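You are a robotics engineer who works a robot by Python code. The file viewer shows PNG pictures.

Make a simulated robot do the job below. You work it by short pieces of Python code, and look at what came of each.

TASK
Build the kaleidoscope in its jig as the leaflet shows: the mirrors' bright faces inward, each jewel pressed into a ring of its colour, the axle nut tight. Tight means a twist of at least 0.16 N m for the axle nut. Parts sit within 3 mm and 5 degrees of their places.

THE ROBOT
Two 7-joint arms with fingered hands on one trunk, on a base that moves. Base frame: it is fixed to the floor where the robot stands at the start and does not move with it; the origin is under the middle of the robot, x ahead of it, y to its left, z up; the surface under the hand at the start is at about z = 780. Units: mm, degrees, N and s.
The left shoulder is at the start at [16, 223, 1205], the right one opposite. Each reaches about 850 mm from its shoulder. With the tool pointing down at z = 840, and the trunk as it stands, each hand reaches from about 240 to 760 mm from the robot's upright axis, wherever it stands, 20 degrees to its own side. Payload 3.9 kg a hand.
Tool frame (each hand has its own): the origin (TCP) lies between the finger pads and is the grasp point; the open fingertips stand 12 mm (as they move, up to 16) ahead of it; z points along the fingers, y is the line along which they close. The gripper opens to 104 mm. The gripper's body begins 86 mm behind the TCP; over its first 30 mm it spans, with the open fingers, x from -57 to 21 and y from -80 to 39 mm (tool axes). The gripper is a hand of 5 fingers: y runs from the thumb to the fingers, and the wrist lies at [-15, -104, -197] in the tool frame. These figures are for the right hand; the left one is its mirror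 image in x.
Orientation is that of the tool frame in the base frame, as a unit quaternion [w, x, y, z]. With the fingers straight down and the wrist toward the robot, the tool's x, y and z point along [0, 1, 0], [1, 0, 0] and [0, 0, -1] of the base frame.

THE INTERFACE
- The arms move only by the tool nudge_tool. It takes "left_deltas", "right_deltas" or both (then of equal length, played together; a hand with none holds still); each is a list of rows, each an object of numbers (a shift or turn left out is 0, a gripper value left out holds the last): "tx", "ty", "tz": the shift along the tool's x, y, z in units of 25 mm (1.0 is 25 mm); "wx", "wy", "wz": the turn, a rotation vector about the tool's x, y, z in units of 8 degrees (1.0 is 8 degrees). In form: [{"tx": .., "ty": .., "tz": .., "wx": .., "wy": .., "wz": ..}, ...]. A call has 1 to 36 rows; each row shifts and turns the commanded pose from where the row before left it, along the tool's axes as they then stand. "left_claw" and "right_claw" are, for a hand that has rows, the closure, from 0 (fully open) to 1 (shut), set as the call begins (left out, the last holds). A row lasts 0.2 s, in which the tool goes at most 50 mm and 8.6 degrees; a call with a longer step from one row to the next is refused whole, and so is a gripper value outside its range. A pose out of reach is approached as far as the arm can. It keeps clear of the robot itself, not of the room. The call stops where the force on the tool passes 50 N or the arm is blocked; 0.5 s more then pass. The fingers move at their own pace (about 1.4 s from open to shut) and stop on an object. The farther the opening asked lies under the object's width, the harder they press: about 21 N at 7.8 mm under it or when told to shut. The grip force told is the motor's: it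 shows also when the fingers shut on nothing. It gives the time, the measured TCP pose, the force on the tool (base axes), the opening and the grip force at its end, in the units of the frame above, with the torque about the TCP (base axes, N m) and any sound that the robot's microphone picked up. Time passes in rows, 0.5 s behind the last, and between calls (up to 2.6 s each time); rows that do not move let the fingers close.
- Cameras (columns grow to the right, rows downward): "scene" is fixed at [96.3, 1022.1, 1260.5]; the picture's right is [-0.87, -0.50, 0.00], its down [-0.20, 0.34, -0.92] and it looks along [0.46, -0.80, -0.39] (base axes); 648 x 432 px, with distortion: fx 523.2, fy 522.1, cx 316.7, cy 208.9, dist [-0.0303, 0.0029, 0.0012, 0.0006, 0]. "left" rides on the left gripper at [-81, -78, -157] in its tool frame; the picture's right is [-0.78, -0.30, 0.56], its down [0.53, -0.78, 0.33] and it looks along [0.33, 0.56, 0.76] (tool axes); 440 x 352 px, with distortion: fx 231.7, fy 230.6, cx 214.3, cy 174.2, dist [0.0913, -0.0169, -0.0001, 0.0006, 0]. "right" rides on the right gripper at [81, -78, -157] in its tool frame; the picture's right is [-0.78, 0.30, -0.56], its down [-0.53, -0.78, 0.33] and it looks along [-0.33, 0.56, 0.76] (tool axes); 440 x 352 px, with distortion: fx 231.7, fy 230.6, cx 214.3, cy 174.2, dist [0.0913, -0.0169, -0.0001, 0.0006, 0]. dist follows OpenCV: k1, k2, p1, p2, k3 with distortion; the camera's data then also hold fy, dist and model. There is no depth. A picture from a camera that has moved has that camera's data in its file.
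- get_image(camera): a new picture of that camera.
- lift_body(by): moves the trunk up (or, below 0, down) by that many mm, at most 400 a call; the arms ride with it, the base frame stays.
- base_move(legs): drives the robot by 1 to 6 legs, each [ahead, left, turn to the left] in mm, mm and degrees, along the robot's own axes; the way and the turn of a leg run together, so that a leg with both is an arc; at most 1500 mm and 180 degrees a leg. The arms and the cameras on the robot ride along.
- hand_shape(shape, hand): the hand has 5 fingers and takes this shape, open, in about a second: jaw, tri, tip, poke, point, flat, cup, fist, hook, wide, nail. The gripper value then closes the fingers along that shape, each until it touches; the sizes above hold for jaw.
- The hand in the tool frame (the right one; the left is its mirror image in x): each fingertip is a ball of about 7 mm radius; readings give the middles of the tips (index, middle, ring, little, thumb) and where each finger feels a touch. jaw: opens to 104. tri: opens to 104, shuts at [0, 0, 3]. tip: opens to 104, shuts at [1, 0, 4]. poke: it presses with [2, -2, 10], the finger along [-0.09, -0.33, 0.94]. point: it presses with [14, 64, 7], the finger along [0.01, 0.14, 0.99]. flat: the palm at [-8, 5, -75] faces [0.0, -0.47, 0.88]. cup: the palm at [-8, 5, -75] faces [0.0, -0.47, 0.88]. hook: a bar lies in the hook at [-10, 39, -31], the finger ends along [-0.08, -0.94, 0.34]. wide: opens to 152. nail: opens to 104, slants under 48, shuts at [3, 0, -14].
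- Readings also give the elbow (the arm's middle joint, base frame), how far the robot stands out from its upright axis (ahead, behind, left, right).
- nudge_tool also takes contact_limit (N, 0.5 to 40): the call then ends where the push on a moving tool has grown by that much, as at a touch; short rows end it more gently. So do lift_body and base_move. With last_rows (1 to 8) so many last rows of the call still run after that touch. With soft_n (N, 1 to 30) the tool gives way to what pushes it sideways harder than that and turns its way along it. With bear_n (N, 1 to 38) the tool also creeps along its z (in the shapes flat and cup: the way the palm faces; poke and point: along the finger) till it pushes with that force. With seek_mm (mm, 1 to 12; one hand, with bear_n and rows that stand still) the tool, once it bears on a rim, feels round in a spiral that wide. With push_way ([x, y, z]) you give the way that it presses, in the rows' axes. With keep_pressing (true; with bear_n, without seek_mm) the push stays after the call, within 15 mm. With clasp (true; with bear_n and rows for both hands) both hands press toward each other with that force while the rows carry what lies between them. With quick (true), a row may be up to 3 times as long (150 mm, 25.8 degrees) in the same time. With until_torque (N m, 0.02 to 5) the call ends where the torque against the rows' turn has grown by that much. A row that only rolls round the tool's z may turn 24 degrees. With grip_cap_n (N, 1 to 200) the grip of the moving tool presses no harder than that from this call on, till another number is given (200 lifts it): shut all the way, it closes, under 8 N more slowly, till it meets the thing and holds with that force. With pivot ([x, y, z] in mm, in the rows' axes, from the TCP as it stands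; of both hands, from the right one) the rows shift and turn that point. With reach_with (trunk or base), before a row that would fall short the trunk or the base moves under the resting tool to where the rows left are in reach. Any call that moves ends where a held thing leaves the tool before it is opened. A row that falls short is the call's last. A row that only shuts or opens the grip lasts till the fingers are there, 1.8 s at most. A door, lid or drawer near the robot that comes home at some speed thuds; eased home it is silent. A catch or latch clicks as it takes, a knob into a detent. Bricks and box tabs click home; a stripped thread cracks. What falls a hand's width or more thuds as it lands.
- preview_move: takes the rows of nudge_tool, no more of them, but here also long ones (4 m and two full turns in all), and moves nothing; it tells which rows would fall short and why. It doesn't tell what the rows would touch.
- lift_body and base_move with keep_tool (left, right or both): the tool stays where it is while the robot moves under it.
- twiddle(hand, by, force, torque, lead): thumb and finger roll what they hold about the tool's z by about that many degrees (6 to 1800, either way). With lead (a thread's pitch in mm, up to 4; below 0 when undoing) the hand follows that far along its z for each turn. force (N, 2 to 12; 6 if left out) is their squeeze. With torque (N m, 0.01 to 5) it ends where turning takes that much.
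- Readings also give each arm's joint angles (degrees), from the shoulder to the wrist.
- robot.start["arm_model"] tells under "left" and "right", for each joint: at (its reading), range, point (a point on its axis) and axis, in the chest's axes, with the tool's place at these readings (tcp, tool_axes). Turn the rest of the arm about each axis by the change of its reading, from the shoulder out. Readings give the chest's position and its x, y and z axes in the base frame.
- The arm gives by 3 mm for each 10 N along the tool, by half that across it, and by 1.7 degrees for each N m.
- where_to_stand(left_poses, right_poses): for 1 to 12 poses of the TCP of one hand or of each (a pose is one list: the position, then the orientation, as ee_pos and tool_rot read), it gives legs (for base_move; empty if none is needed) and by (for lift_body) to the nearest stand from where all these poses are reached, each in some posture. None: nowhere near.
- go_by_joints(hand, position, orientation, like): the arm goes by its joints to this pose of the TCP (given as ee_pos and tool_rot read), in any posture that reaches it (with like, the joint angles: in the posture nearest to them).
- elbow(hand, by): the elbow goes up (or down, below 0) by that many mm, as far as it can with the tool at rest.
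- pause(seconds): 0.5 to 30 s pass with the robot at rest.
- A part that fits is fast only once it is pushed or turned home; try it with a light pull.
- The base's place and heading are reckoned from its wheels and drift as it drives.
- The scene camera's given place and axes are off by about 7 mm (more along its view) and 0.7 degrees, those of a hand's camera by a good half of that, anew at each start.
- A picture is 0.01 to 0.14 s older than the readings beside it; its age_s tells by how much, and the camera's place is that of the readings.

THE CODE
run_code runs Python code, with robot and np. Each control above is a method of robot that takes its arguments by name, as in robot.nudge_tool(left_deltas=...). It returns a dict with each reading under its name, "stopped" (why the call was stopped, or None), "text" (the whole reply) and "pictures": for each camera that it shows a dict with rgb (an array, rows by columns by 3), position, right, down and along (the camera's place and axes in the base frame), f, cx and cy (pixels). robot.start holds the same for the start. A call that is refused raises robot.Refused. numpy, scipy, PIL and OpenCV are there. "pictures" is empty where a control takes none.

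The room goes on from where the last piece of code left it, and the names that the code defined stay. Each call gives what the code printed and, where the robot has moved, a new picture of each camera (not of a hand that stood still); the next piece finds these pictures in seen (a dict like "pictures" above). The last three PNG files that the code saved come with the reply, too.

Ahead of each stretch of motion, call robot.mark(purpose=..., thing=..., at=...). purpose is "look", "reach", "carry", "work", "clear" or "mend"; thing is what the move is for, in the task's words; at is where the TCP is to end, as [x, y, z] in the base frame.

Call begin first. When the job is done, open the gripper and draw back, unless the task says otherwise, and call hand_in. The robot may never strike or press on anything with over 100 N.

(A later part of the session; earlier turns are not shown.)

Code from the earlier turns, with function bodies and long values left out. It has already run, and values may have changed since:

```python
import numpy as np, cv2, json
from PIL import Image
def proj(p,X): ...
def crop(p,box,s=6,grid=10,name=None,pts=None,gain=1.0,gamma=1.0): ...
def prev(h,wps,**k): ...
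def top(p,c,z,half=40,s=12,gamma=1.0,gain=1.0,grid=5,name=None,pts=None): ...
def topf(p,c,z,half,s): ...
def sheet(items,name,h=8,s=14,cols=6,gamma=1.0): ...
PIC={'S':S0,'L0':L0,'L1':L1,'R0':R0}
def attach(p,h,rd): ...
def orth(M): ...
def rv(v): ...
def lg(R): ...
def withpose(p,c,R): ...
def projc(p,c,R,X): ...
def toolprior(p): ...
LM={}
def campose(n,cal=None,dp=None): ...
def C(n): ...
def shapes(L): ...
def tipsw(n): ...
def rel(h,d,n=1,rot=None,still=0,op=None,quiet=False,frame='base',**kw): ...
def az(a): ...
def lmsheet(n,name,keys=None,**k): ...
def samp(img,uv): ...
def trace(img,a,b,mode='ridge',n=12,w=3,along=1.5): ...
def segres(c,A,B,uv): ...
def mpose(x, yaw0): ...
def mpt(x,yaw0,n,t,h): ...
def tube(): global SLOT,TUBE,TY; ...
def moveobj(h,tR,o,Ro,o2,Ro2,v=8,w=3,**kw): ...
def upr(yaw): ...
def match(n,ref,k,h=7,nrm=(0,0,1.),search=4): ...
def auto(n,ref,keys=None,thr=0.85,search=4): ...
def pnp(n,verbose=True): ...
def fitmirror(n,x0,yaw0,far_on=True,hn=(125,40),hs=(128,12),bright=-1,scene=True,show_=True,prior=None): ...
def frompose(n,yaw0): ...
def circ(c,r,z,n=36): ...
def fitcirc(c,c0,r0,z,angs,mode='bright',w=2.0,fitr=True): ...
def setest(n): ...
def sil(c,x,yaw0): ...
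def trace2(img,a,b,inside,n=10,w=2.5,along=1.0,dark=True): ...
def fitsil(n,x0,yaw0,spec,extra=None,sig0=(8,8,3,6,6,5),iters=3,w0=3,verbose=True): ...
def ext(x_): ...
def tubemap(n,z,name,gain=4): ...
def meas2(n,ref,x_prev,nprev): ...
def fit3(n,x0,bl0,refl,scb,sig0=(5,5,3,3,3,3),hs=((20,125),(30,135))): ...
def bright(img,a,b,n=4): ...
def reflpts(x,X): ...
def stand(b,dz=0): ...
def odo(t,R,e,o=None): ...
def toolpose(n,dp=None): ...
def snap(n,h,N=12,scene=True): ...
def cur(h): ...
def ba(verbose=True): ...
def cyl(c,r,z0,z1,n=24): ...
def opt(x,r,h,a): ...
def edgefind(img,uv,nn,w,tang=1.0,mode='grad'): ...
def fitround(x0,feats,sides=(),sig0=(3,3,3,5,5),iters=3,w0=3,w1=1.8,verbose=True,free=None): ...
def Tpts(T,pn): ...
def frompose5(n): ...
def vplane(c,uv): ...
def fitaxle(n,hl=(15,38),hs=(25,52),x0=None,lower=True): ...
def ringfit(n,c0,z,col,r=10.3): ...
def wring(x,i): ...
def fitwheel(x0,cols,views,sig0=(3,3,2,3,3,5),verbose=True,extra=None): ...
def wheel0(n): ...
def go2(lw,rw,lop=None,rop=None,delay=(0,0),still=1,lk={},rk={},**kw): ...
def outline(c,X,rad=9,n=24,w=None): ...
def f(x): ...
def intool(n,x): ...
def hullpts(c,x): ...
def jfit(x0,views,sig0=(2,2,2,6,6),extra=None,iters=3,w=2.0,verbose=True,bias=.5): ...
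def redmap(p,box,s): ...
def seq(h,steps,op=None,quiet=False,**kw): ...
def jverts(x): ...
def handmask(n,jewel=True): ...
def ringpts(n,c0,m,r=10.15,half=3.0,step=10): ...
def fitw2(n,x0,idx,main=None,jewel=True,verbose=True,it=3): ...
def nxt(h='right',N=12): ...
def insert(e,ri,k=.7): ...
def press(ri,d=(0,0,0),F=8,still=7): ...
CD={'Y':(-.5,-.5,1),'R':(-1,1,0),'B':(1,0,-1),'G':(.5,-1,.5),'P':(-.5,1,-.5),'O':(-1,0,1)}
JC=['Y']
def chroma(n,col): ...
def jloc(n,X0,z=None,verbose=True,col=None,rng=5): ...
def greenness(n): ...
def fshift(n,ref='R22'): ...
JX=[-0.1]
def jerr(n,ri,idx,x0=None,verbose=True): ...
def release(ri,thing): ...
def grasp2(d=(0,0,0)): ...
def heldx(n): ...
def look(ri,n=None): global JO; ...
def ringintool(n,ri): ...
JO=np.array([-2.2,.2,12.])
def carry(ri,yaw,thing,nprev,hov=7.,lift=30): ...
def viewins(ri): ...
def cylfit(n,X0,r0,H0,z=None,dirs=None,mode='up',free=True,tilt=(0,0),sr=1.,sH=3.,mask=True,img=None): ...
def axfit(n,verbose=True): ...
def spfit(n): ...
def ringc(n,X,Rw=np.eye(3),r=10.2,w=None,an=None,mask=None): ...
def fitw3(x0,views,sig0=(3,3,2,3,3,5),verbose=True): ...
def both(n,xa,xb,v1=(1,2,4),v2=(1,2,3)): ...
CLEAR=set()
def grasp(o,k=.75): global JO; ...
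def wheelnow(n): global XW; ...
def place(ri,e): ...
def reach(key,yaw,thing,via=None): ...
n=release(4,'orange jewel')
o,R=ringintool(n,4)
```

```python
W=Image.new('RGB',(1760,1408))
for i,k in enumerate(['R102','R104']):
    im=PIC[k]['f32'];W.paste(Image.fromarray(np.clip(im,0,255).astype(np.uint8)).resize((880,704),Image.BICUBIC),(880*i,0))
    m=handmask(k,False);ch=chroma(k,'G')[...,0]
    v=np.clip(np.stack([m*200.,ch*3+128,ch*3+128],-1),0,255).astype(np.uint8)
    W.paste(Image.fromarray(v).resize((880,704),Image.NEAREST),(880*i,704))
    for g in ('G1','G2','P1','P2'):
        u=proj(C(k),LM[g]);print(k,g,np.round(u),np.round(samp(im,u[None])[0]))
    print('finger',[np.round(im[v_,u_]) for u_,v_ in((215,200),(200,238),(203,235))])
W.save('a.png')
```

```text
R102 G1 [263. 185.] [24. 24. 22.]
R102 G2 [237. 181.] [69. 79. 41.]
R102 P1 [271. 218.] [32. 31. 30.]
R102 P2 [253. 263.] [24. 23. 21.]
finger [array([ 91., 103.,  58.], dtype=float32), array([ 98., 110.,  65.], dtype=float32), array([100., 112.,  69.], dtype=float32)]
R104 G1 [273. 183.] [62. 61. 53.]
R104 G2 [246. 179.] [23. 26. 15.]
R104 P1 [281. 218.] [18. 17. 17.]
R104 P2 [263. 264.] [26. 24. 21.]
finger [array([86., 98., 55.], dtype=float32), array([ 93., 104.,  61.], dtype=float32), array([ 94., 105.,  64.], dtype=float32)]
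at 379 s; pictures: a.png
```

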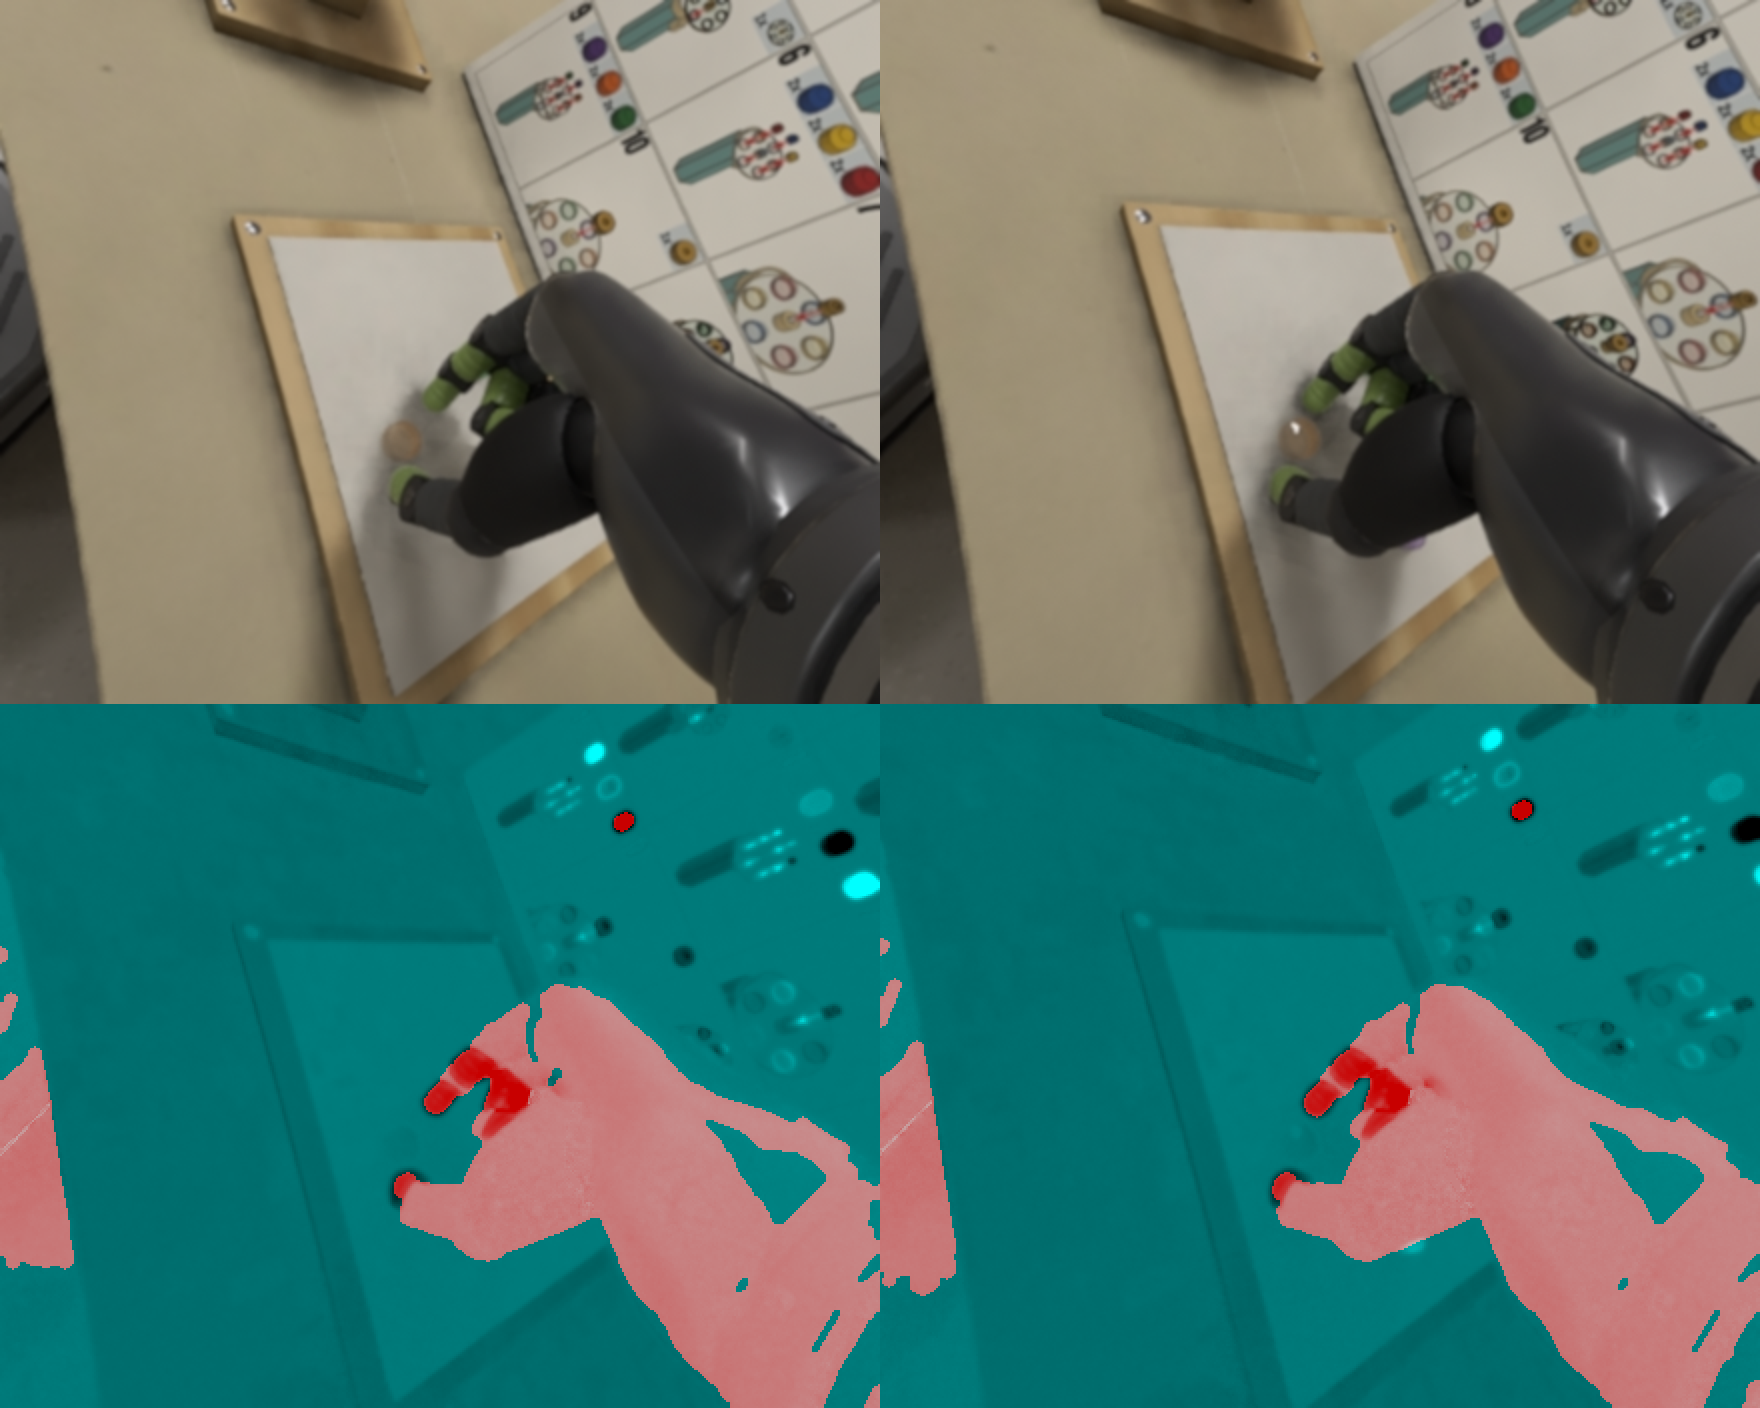

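```python
print(CD)
n,x,o=reach('G2',22,'green jewel')
```

```text
{'Y': (-0.5, -0.5, 1), 'R': (-1, 1, 0), 'B': (1, 0, -1), 'G': (0.5, -1, 0.5), 'P': (-0.5, 1, -0.5), 'O': (-1, 0, 1)}
t 382.1 stop None | right p [463.8  -82.08 813.7 ] ypr [22.3  0.3 -0. ] F [-0.3, 0.2, 0.0] M [0.01, 0.02, -0.02] open 28.1 gf 0.1
    right joints allow a turn about the tool's z of: [0.0, 0.0]
jewel [465.9 -81.7 790.1] in tool [ 0.19  2.26 24.12] n 24 bias 0.93 rms 0.13
tcp [464.  -82.7 814.2] aim [464.51 -81.78 818.  ]
at 382 s; pictures: scene, right, a.png
```

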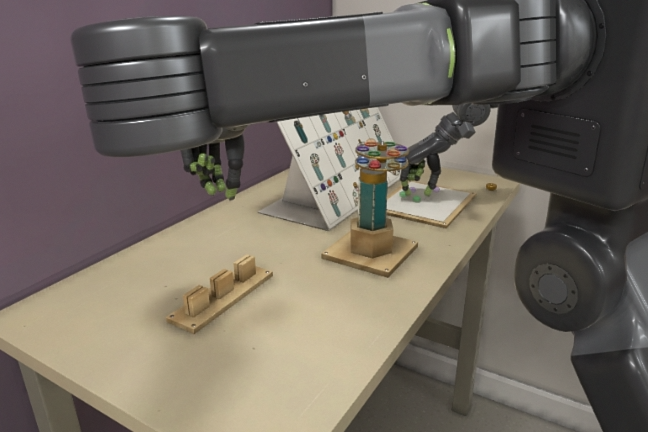

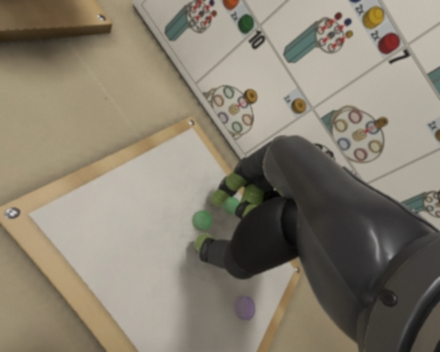

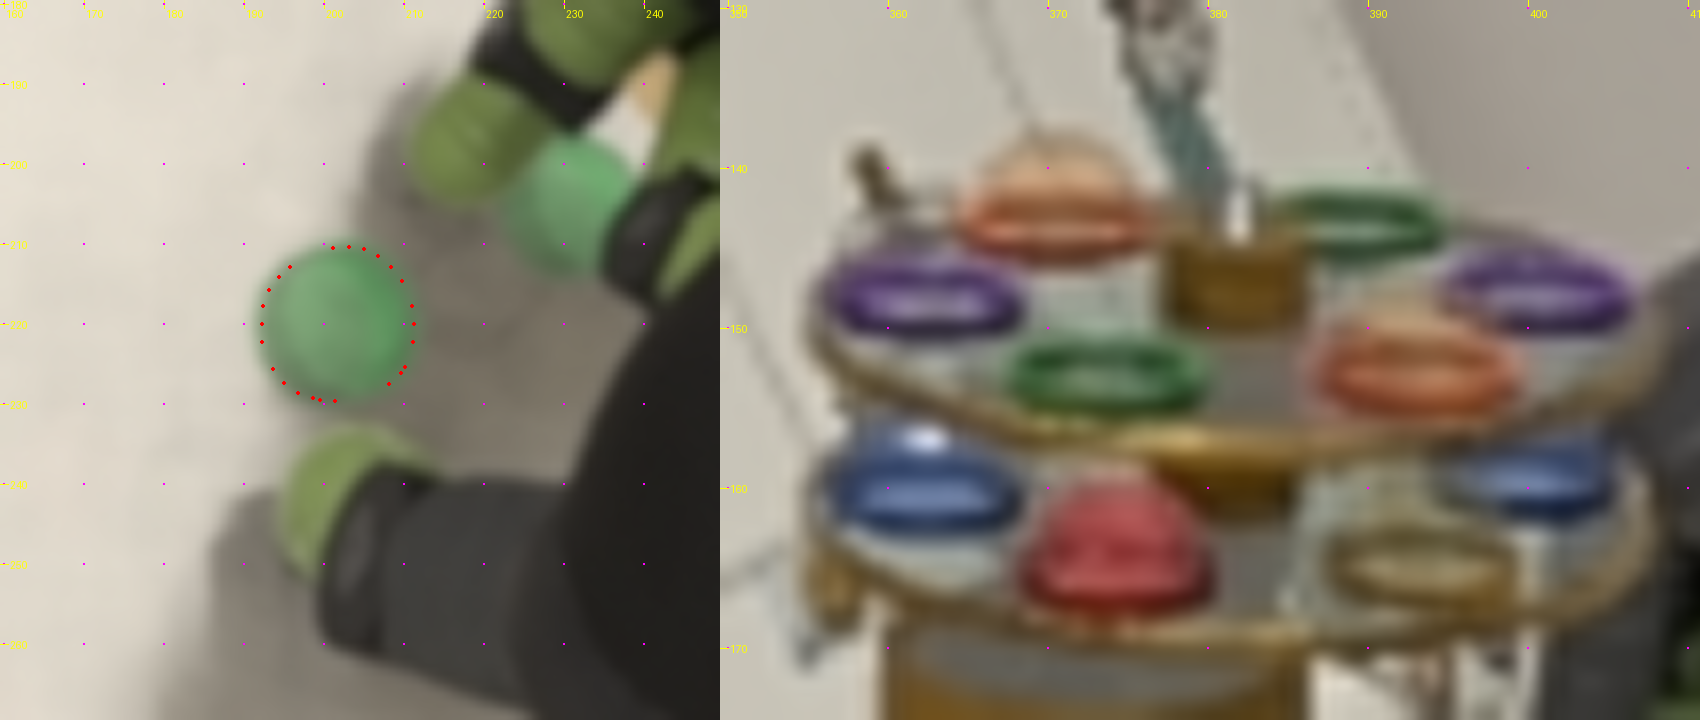

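```python
rd=PIC[n]['rd'];print({k:v for k,v in rd.items() if 'right' in k and k!='pictures'})
print([(j['range']) for j in robot.start['arm_model']['right']['joints']] if 'joints' in robot.start['arm_model']['right'] else robot.start['arm_model']['right'])
print(robot.preview_move(right_deltas=[{'tz':.25},{'tz':.25}])['text'])
```

```text
{'right_ee_pos': [462.1, -88.4, 813.7], 'right_tool_rot': [-0.001, 0.56, 0.828, -0.002], 'right_wrist_force': [-0.3, 0.2, 0.0], 'right_moment': [0.01, 0.02, -0.02], 'right_opening': 28.1, 'right_gripper_force': 0.1, 'right_shape': 'tip', 'right_fingertips': [[0.3, 21.6, 4.9], [-7.4, -4.4, -47.0], [-25.0, -7.0, -55.4], [-36.5, -8.4, -60.7], [-0.2, -22.7, 2.7]], 'right_joint angles': [86.5, 48.0, -120.1, 95.7, 75.0, -20.6, 10.6], 'right_elbow': [135.9, -232.8, 1179.3], 'right_mean force': [0.5, -0.02, 3.05], "right joints allow a turn about the tool's z of": [0.0, 0.0], 'stopped in row 7 (right hand)': "the force on the tool changed by as much as was asked; the commanded pose now lies on the row's line, as far along as the tool got", 'right_touch': [[1.6, 8.3, 5.4], None, None, None, [0.0, -8.9, 3.8]], 'stopped in row 15 (right hand)': 'the held thing left the tool; the commanded pose is now the measured one', 'stopped in row 6 (right hand)': "the force on the tool changed by as much as was asked; the commanded pose now lies on the row's line, as far along as the tool got", 'stopped in row 4 (right hand)': "the force on the tool changed by as much as was asked; the commanded pose now lies on the row's line, as far along as the tool got", 'stopped in row 8 (right hand)': "the force on the tool changed by as much as was asked; the commanded pose now lies on the row's line, as far along as the tool got"}
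{'at': [59.57, 21.29, -10.84, 99.02, 26.28, -115.23, 14.74], 'range': [[-66.0, 170.0], [-23.0, 147.0], [-147.0, 147.0], [2.0, 144.0], [-164.0, 164.0], [-115.0, 115.0], [-172.0, 172.0]], 'point': [[37.5, -153.4, 0.6], [37.5, -222.9, 0.6], [116.5, -258.6, -45.6], [312.1, -338.4, -137.2], [370.5, -322.7, -59.0], [457.3, -275.4, 121.3], [491.4, -275.4, 78.2]], 'axis': [[0.0, -1.0, 0.0001], [-0.5047, -0.0001, -0.8633], [0.8044, -0.3631, -0.4703], [-0.2128, -0.9151, 0.3425], [0.4218, 0.2301, 0.877], [0.1994, -0.9671, 0.1579], [0.6204, -0.0001, -0.7843]], 'slides': [False, False, False, False, False, False, False], 'tcp': [566.3, -260.4, -73.4], 'tool_axes': [[0.0001, 1.0, -0.0001], [0.9997, -0.0001, 0.0235], [0.0235, -0.0001, -0.9997]]}
every row is in reach
right fingertips at the last pose, as now bent (base frame): [[480.0, -82.0, 797.0], [460.0, -99.0, 849.0], [464.0, -116.0, 857.0], [466.0, -128.0, 863.0], [440.0, -98.0, 799.0]]
at 382 s; pictures: scene
```

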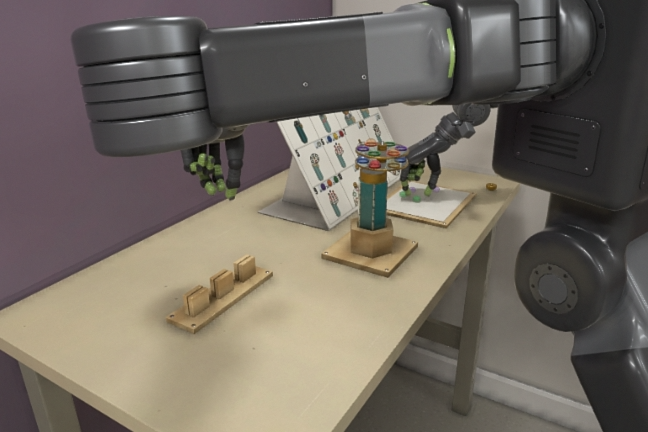

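```python
n=grasp(o)
```

```text
t 383.2 stop None | right p [463.9  -82.58 802.5 ] ypr [22.3  0.3 -0. ] F [0.2, 0.0, -0.1] M [0.02, 0.0, -0.01] open 28.1 gf 0.1
    right joints allow a turn about the tool's z of: [0.0, 0.0]
jewel [464.9 -82.6 790.1] in tool [ 0.52  1.28 13.  ] n 16 bias 0.83 rms 0.16
t 384.1 stop None | right p [464.51 -83.48 801.2 ] ypr [22.2 -0.1 -0.3] F [0.1, 0.4, 2.4] M [0.07, -0.08, 0.0] open 28.2 gf 0.0
    right_touch: [[2.9, 23.1, 11.3], -, -, -, -]
    right joints allow a turn about the tool's z of: [0.0, 0.0]
jewel [465.5 -83.  789.3] in tool [ 0.11  1.07 12.1 ] n 15 bias 0.86 rms 0.18
t 386.2 stop None | right p [463.   -83.19 802.9 ] ypr [22.5  0.2 -0.1] F [0.3, -0.2, 2.0] M [0.01, 0.01, 0.0] open 10.1 gf 5.1
    right_touch: [[1.2, 9.8, 6.2], -, -, -, [1.1, -10.7, 4.3]]
    right joints allow a turn about the tool's z of: [0.0, 0.0]
fingers [-1.1  0.6]
jewel [463.3 -83.2 790.8] in tool [ 0.15  0.1  12.1 ] n 1 bias 0.60 rms 0.00
at 386 s; pictures: scene, right, a.png
```

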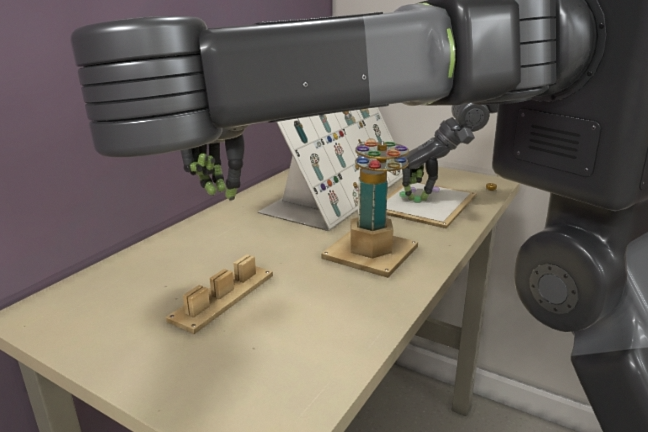

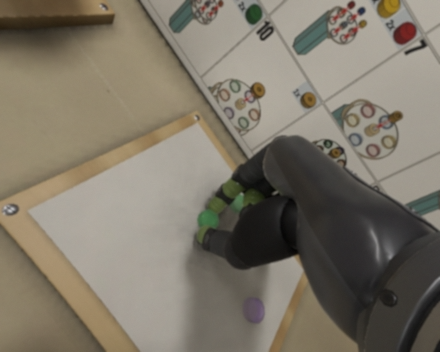

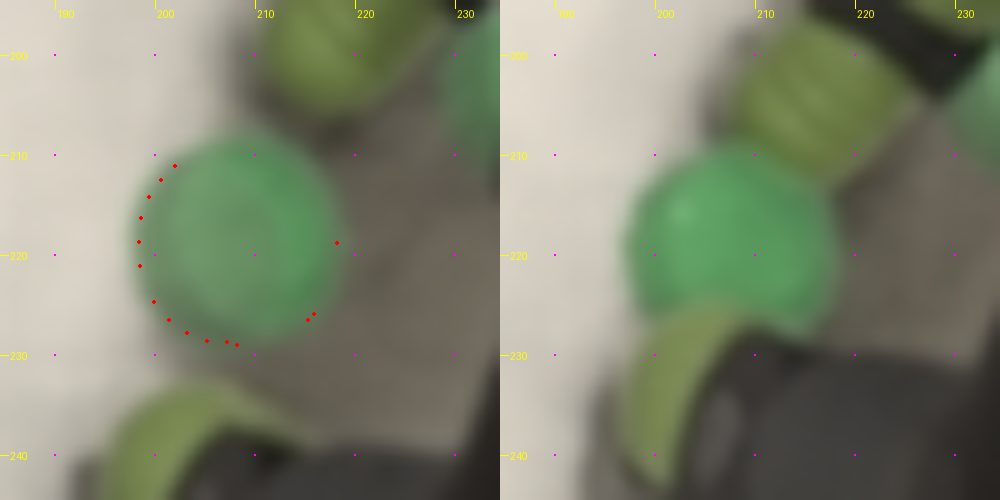

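```python
def handmask(n,jewel=True):
    im=PIC[n]['f32'];g=im.mean(2)
    green=(im[...,1]>im[...,0]*1.08)&(im[...,1]>im[...,2]*1.45)&(im[...,0]>im[...,2]*1.15)
    dark=(g<62)&((im.max(2)-im.min(2))<14)
    m=cv2.morphologyEx((green|dark).astype(np.uint8),cv2.MORPH_CLOSE,np.ones((3,3),np.uint8))
    m=cv2.morphologyEx(m,cv2.MORPH_OPEN,cv2.getStructuringElement(cv2.MORPH_ELLIPSE,(7,7)))
    if jewel:
        t,R=toolpose(n);uv=hullpts(C(n),np.r_[t+R@JO,0,0]);cv2.fillPoly(m,[np.round(uv).astype(np.int32)],1)
    return m
def greenness(n):
    im=np.log(np.clip(PIC[n]['f32'],8,255));v=im@np.array([0,1,-1.]);g=np.clip((v-.3)/.3,0,1)
    if JC[0]=='G': g=np.minimum(g,np.clip((im@np.array([1,0,-1.])-.1)/.25,0,1))
    return g.astype(np.float32)
n2=nxt(N=8)
for k in ('R96','R105',n,n2):
    rd=PIC[k]['rd'];print(k,rd['right_opening'],rd['right_touch'],rd['right_fingertips'][0],rd['right_fingertips'][4],fshift(k))
print(heldx(n2))
W=Image.new('RGB',(1800,600))
for i,k in enumerate(('R96','R105',n2)):W.paste(crop(PIC[k],(185,195,235,245),12,gain=1.3),(600*i,0))
W.save('a.png')
```

```text
R96 12.0 [[1.3, 11.2, 7.1], None, None, None, [0.3, -9.4, 4.1]] [-0.3, 13.5, 4.1] [0.3, -14.1, 3.8] [0.1 1.1]
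R105 11.8 [[1.4, 9.7, 6.5], None, None, None, [-0.1, -8.8, 5.2]] [-0.4, 12.9, 4.0] [0.1, -15.2, 2.8] [-0.9  0.8]
R114 10.1 [[1.2, 9.8, 6.2], None, None, None, [1.1, -10.7, 4.3]] [0.0, 12.7, 3.9] [-0.1, -15.2, 3.2] [-1.   0.9]
R115 10.1 [[1.2, 9.8, 6.2], None, None, None, [1.1, -10.7, 4.3]] [0.0, 12.7, 3.9] [-0.1, -15.2, 3.2] [-1.   0.9]
jewel [463.  -83.  790.8] in tool [ 0.38 -0.03 12.1 ] n 11 bias 0.93 rms 0.10
[ 0.38 -0.03 12.1 ]
at 386 s; pictures: a.png
```

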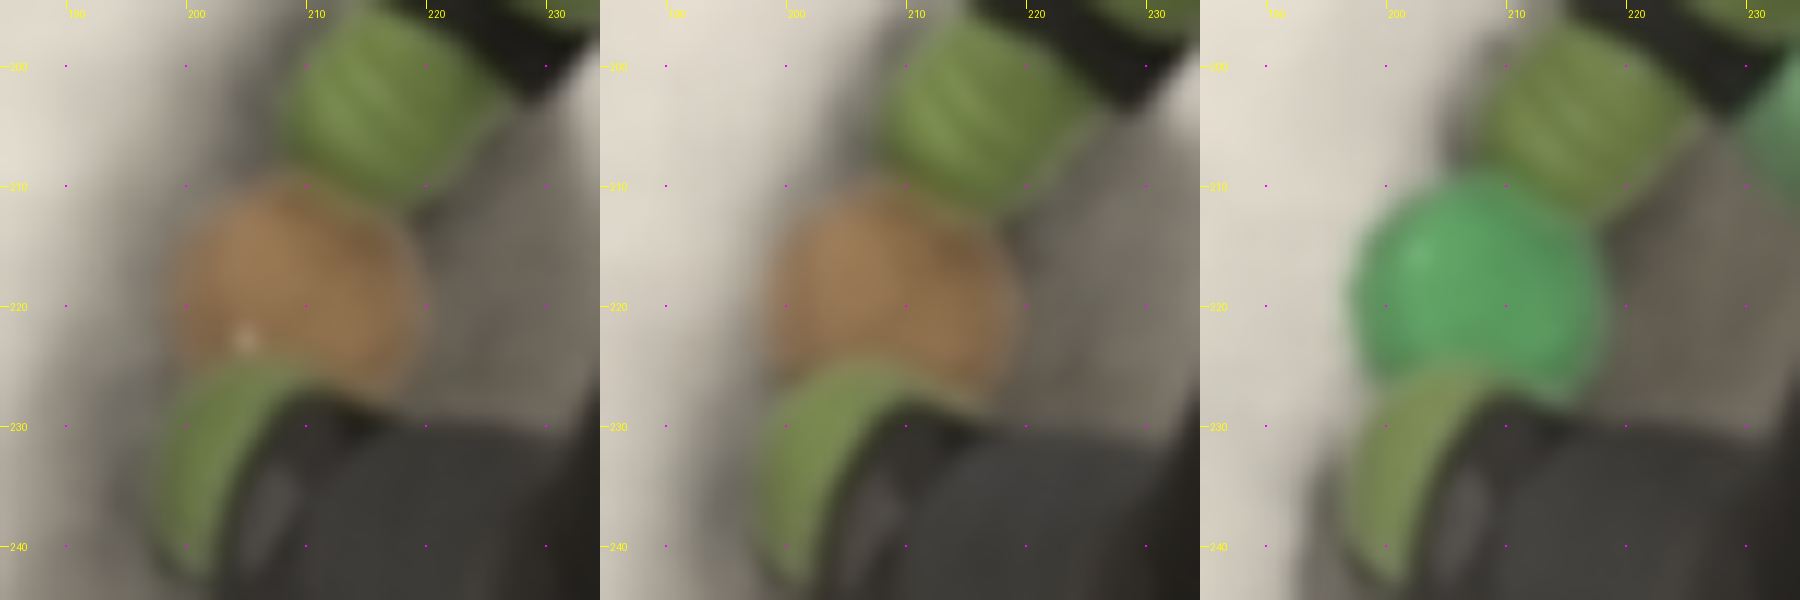

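```python
JX[0]=.5;JO=np.array([.5,-.3,12.]);n,x,e=carry(3,-2,'green jewel',n2)
```

```text
wheel az 89.2
t 389.6 stop None | right p [ 461.4  120.3 1000.6] ypr [-2.4  0.2 -0.2] F [0.2, -0.5, -0.3] M [0.0, 0.02, 0.01] open 10.9 gf 4.7
    right_touch: [[0.0, 7.6, 5.0], -, -, -, [0.7, -9.6, 3.5]]
    right joints allow a turn about the tool's z of: [130.0, -230.0]
R116 {'j1': 0.95, 'j4': 0.98, 't3': 0.98}
R116 dp [ 0.16  0.22 -0.31 -0.   -0.    0.04] rms 0.19 {}
fingers [-0.5  0.1] -0.55 JO [ 0.5  -0.41 12.  ]
wheel [458.81 154.73 975.56   0.     0.    90.  ] {0: (34, 10.23, 0.15), 1: (30, 10.37, 0.22), 2: (34, 10.38, 0.16), 3: (18, 10.34, 0.09), 4: (32, 10.23, 0.25), 5: (36, 10.28, 0.2)}
tcp [ 461.6  120.5 1000.3] err [-2.31 -1.23 -7.48]
at 390 s; pictures: scene, right, a.png
```

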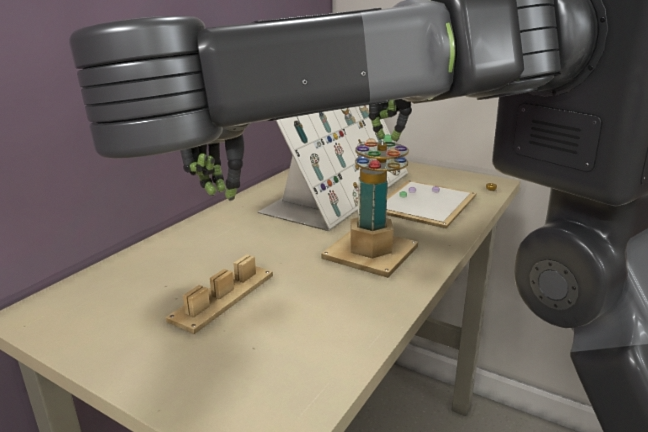

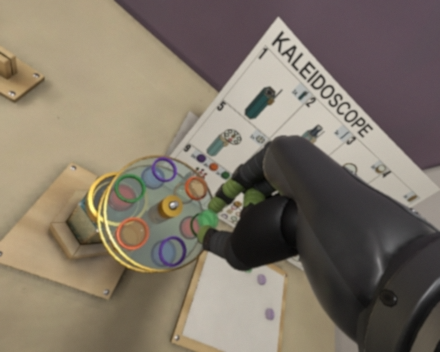

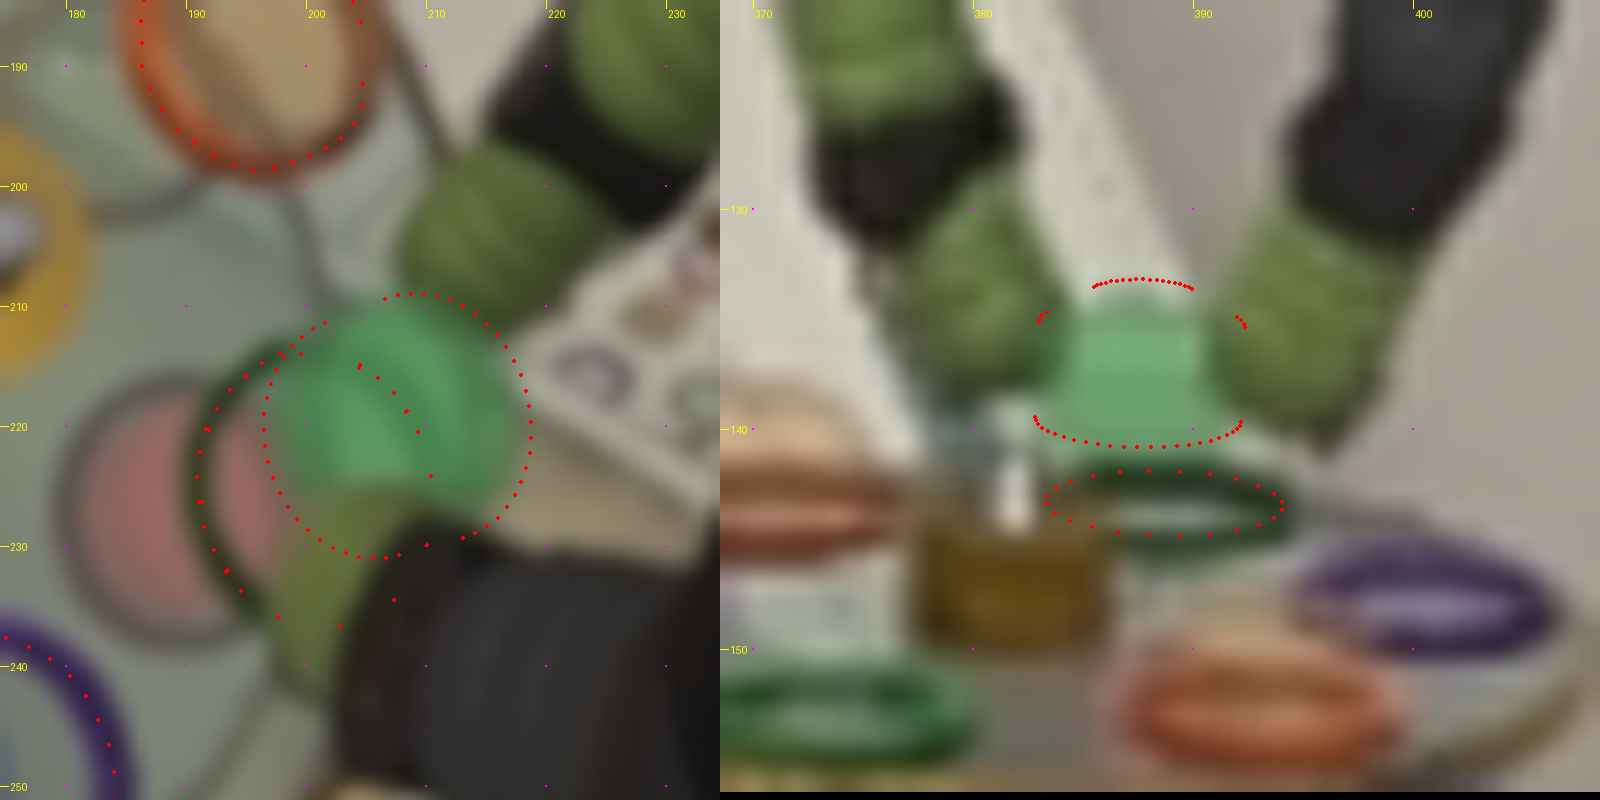

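```python
n,e=place(3,e)
```

```text
t 390.3 stop None | right p [459.3  119.88 998.1 ] ypr [-2.4  0.2 -0.3] F [0.5, 0.2, -0.2] M [0.03, 0.02, -0.02] open 10.9 gf 5.1
    right_touch: [[0.1, 8.3, 5.3], -, -, -, [1.2, -8.8, 3.8]]
    right joints allow a turn about the tool's z of: [130.0, -230.0]
R117 {'j1': 0.94, 'j4': 0.96, 't3': 0.99}
R117 dp [ 0.37  0.13 -0.22 -0.   -0.02  0.06] rms 0.18 {}
fingers [-0.5  0.6] 0.2 JO [ 0.5 -0.1 12. ]
wheel [458.89 154.97 975.56   0.     0.    89.96] {0: (35, 10.23, 0.15), 1: (29, 10.33, 0.24), 2: (35, 10.39, 0.17), 3: (16, 10.42, 0.27), 4: (33, 10.23, 0.23), 5: (36, 10.29, 0.2)}
tcp [458.9 119.9 997.5] err [ 0.08 -0.39 -4.64]
t 391.7 stop None | right p [459.31 118.78 990.3 ] ypr [-2.4  0.2 -0.3] F [-0.2, -0.6, 1.6] M [0.02, -0.01, 0.0] open 10.9 gf 5.0
    right_touch: [[0.3, 9.4, 6.8], -, -, -, [1.1, -8.9, 4.5]]
    right joints allow a turn about the tool's z of: [100.0, -230.0]
tcp [458.7 119.  990.6]
at 392 s; pictures: scene, right, b.png, a.png
```

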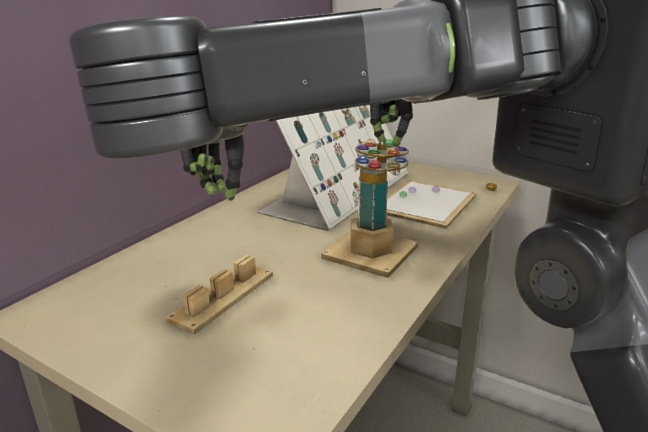

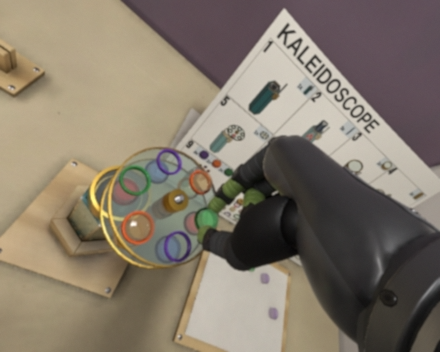

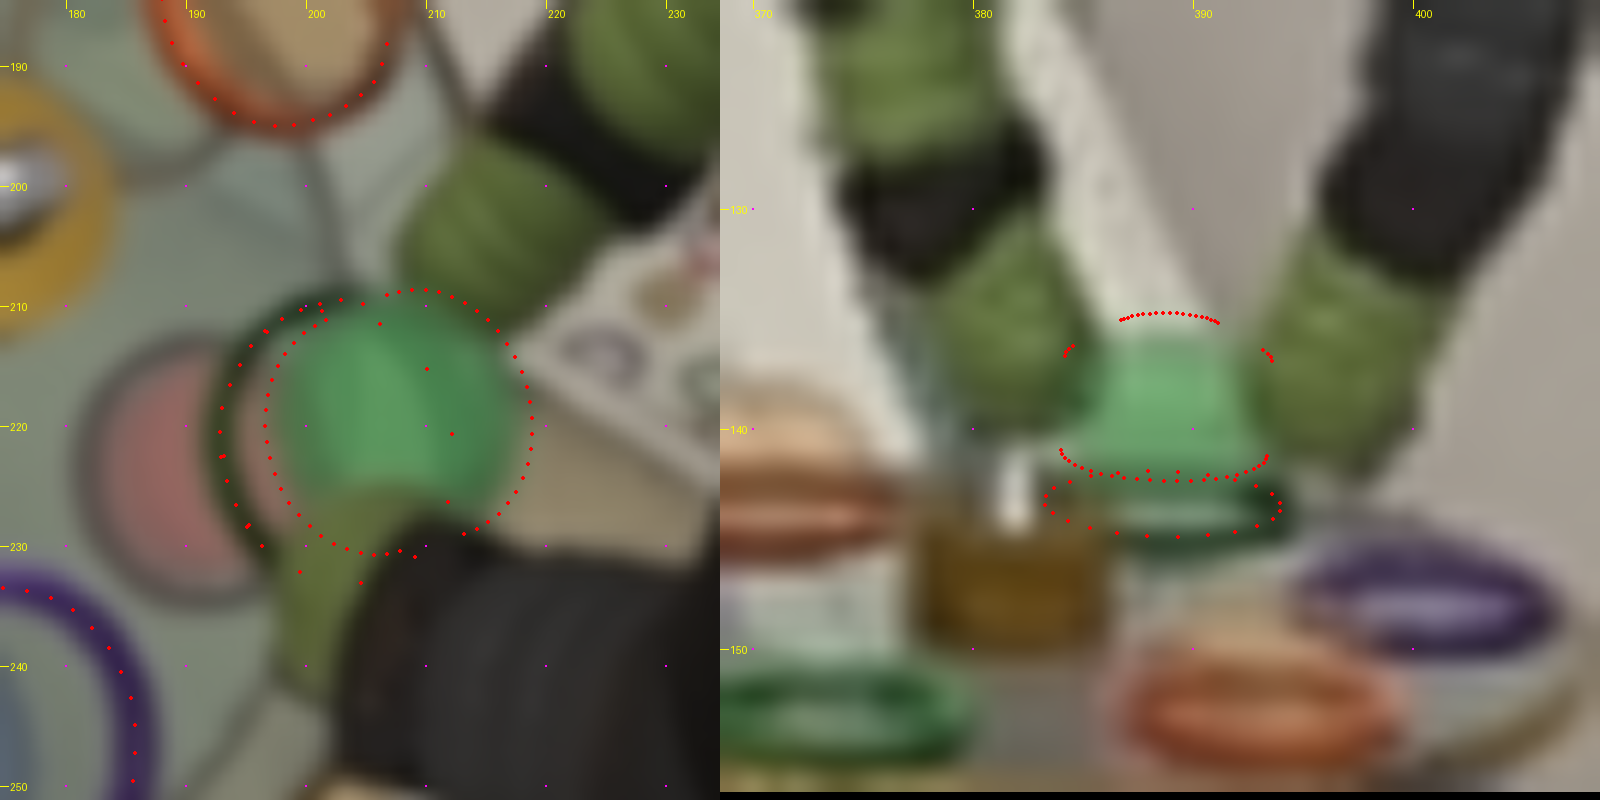

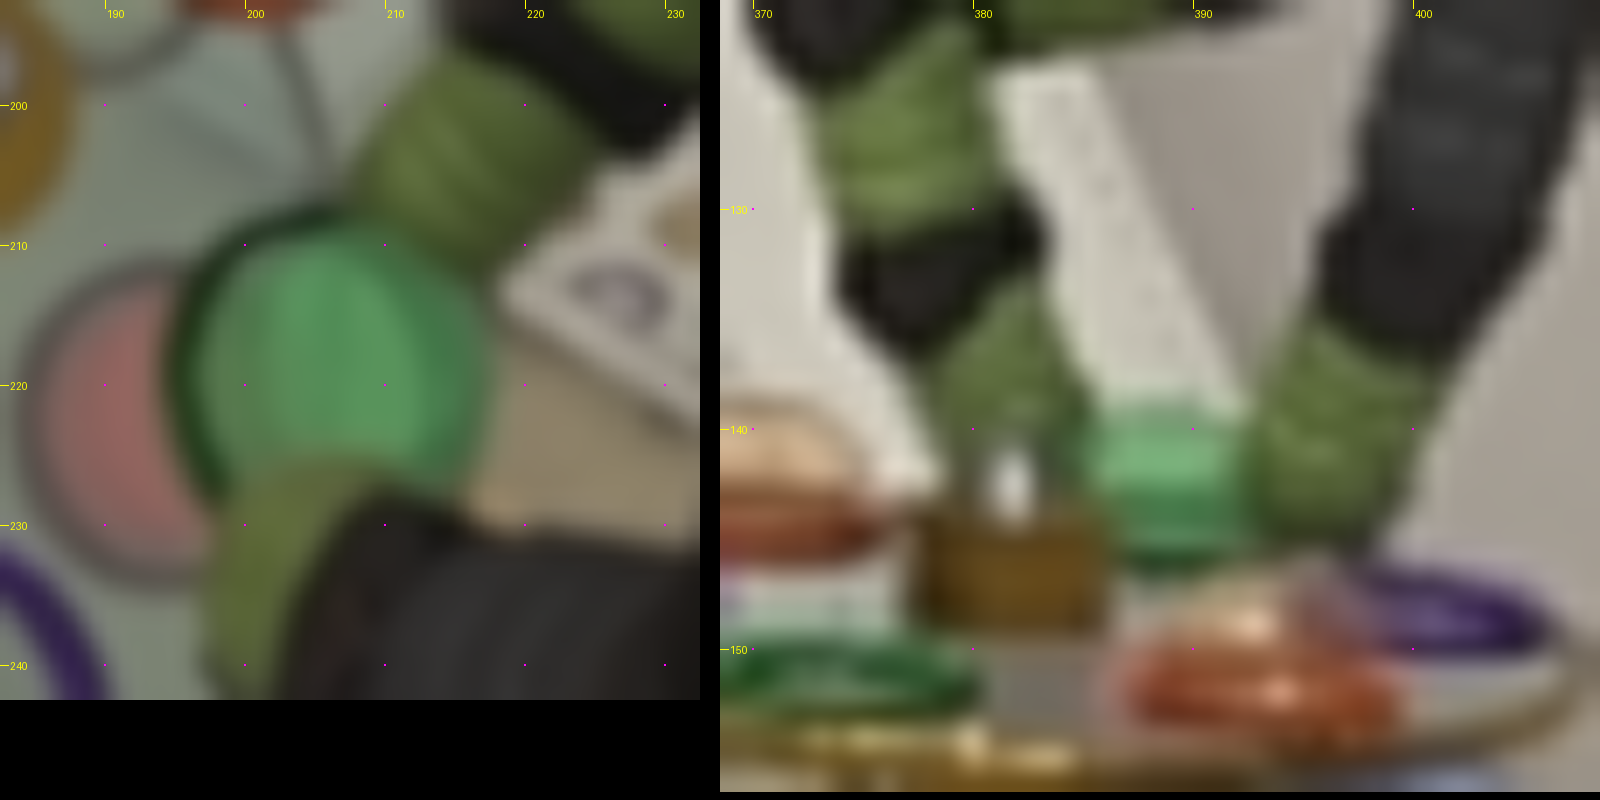

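```python
n=release(3,'green jewel');o,R=ringintool(n,3)
```

```text
t 394.0 stop None | right p [ 459.52  118.09 1003.  ] ypr [-2.4  0.2 -0.3] F [-0.4, -0.3, 0.7] M [0.01, -0.03, 0.0] open 20.0 gf 0.1
    right joints allow a turn about the tool's z of: [130.0, -230.0]
tcp [ 459.6  117.9 1003.6]
wheel [459.13 154.25 975.56   0.     0.    91.85] {0: (34, 10.21, 0.14), 1: (30, 10.38, 0.22), 2: (34, 10.38, 0.12), 3: (22, 10.36, 0.25), 4: (33, 10.26, 0.24), 5: (36, 10.34, 0.19)}
ring in tool [ 1.5  0.6 22.7]
at 394 s; pictures: scene, right, a.png
```

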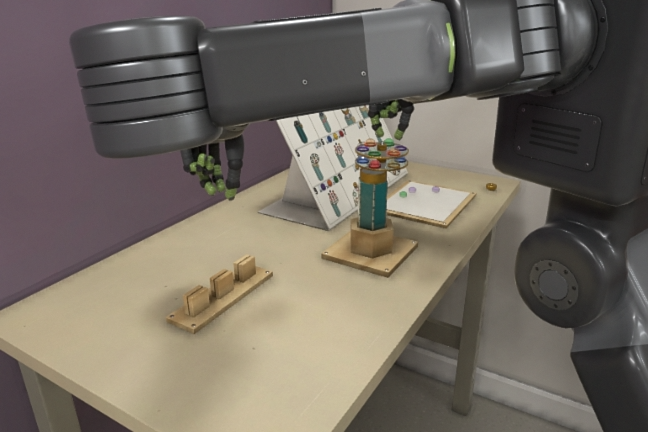

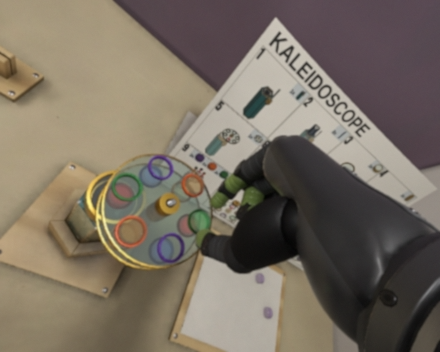

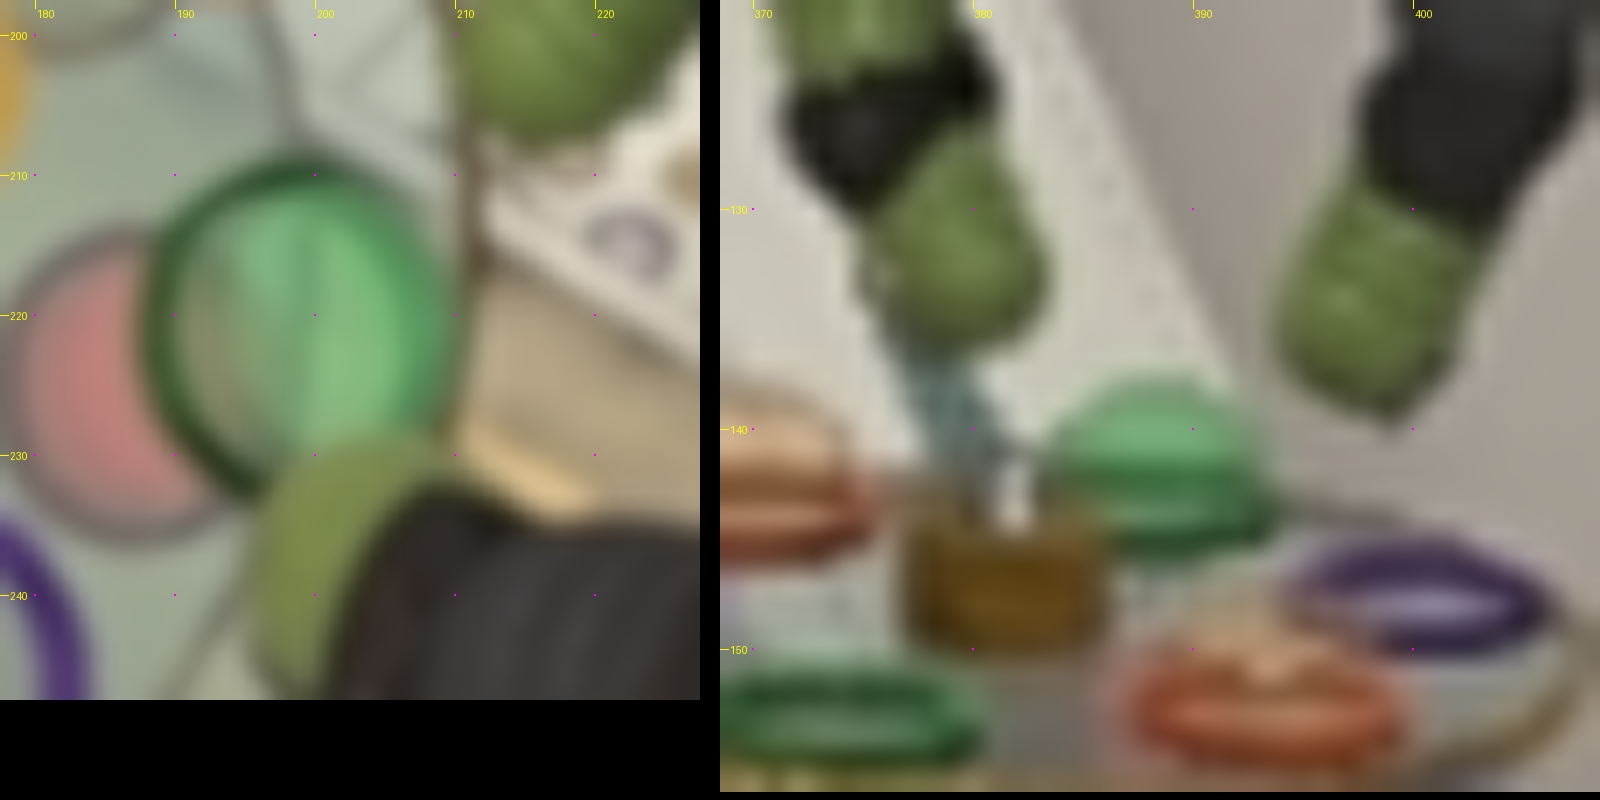

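```python
ok=press(3,R@np.array([o[0]-.5,o[1]+1.1,0])*.6)
```

```text
t 396.2 stop None | right p [461.7 119.9 997.7] ypr [-2.4 -0.2 -0.2] F [0.2, -0.6, 9.4] M [0.02, 0.07, 0.04] open 0.0 gf 5.3
    right_touch: [-, -, -, -, [0.4, -4.8, 7.7]]
    right joints allow a turn about the tool's z of: [130.0, -230.0]
    heard: snap
SNAP
at 396 s; pictures: scene, right, a.png
```

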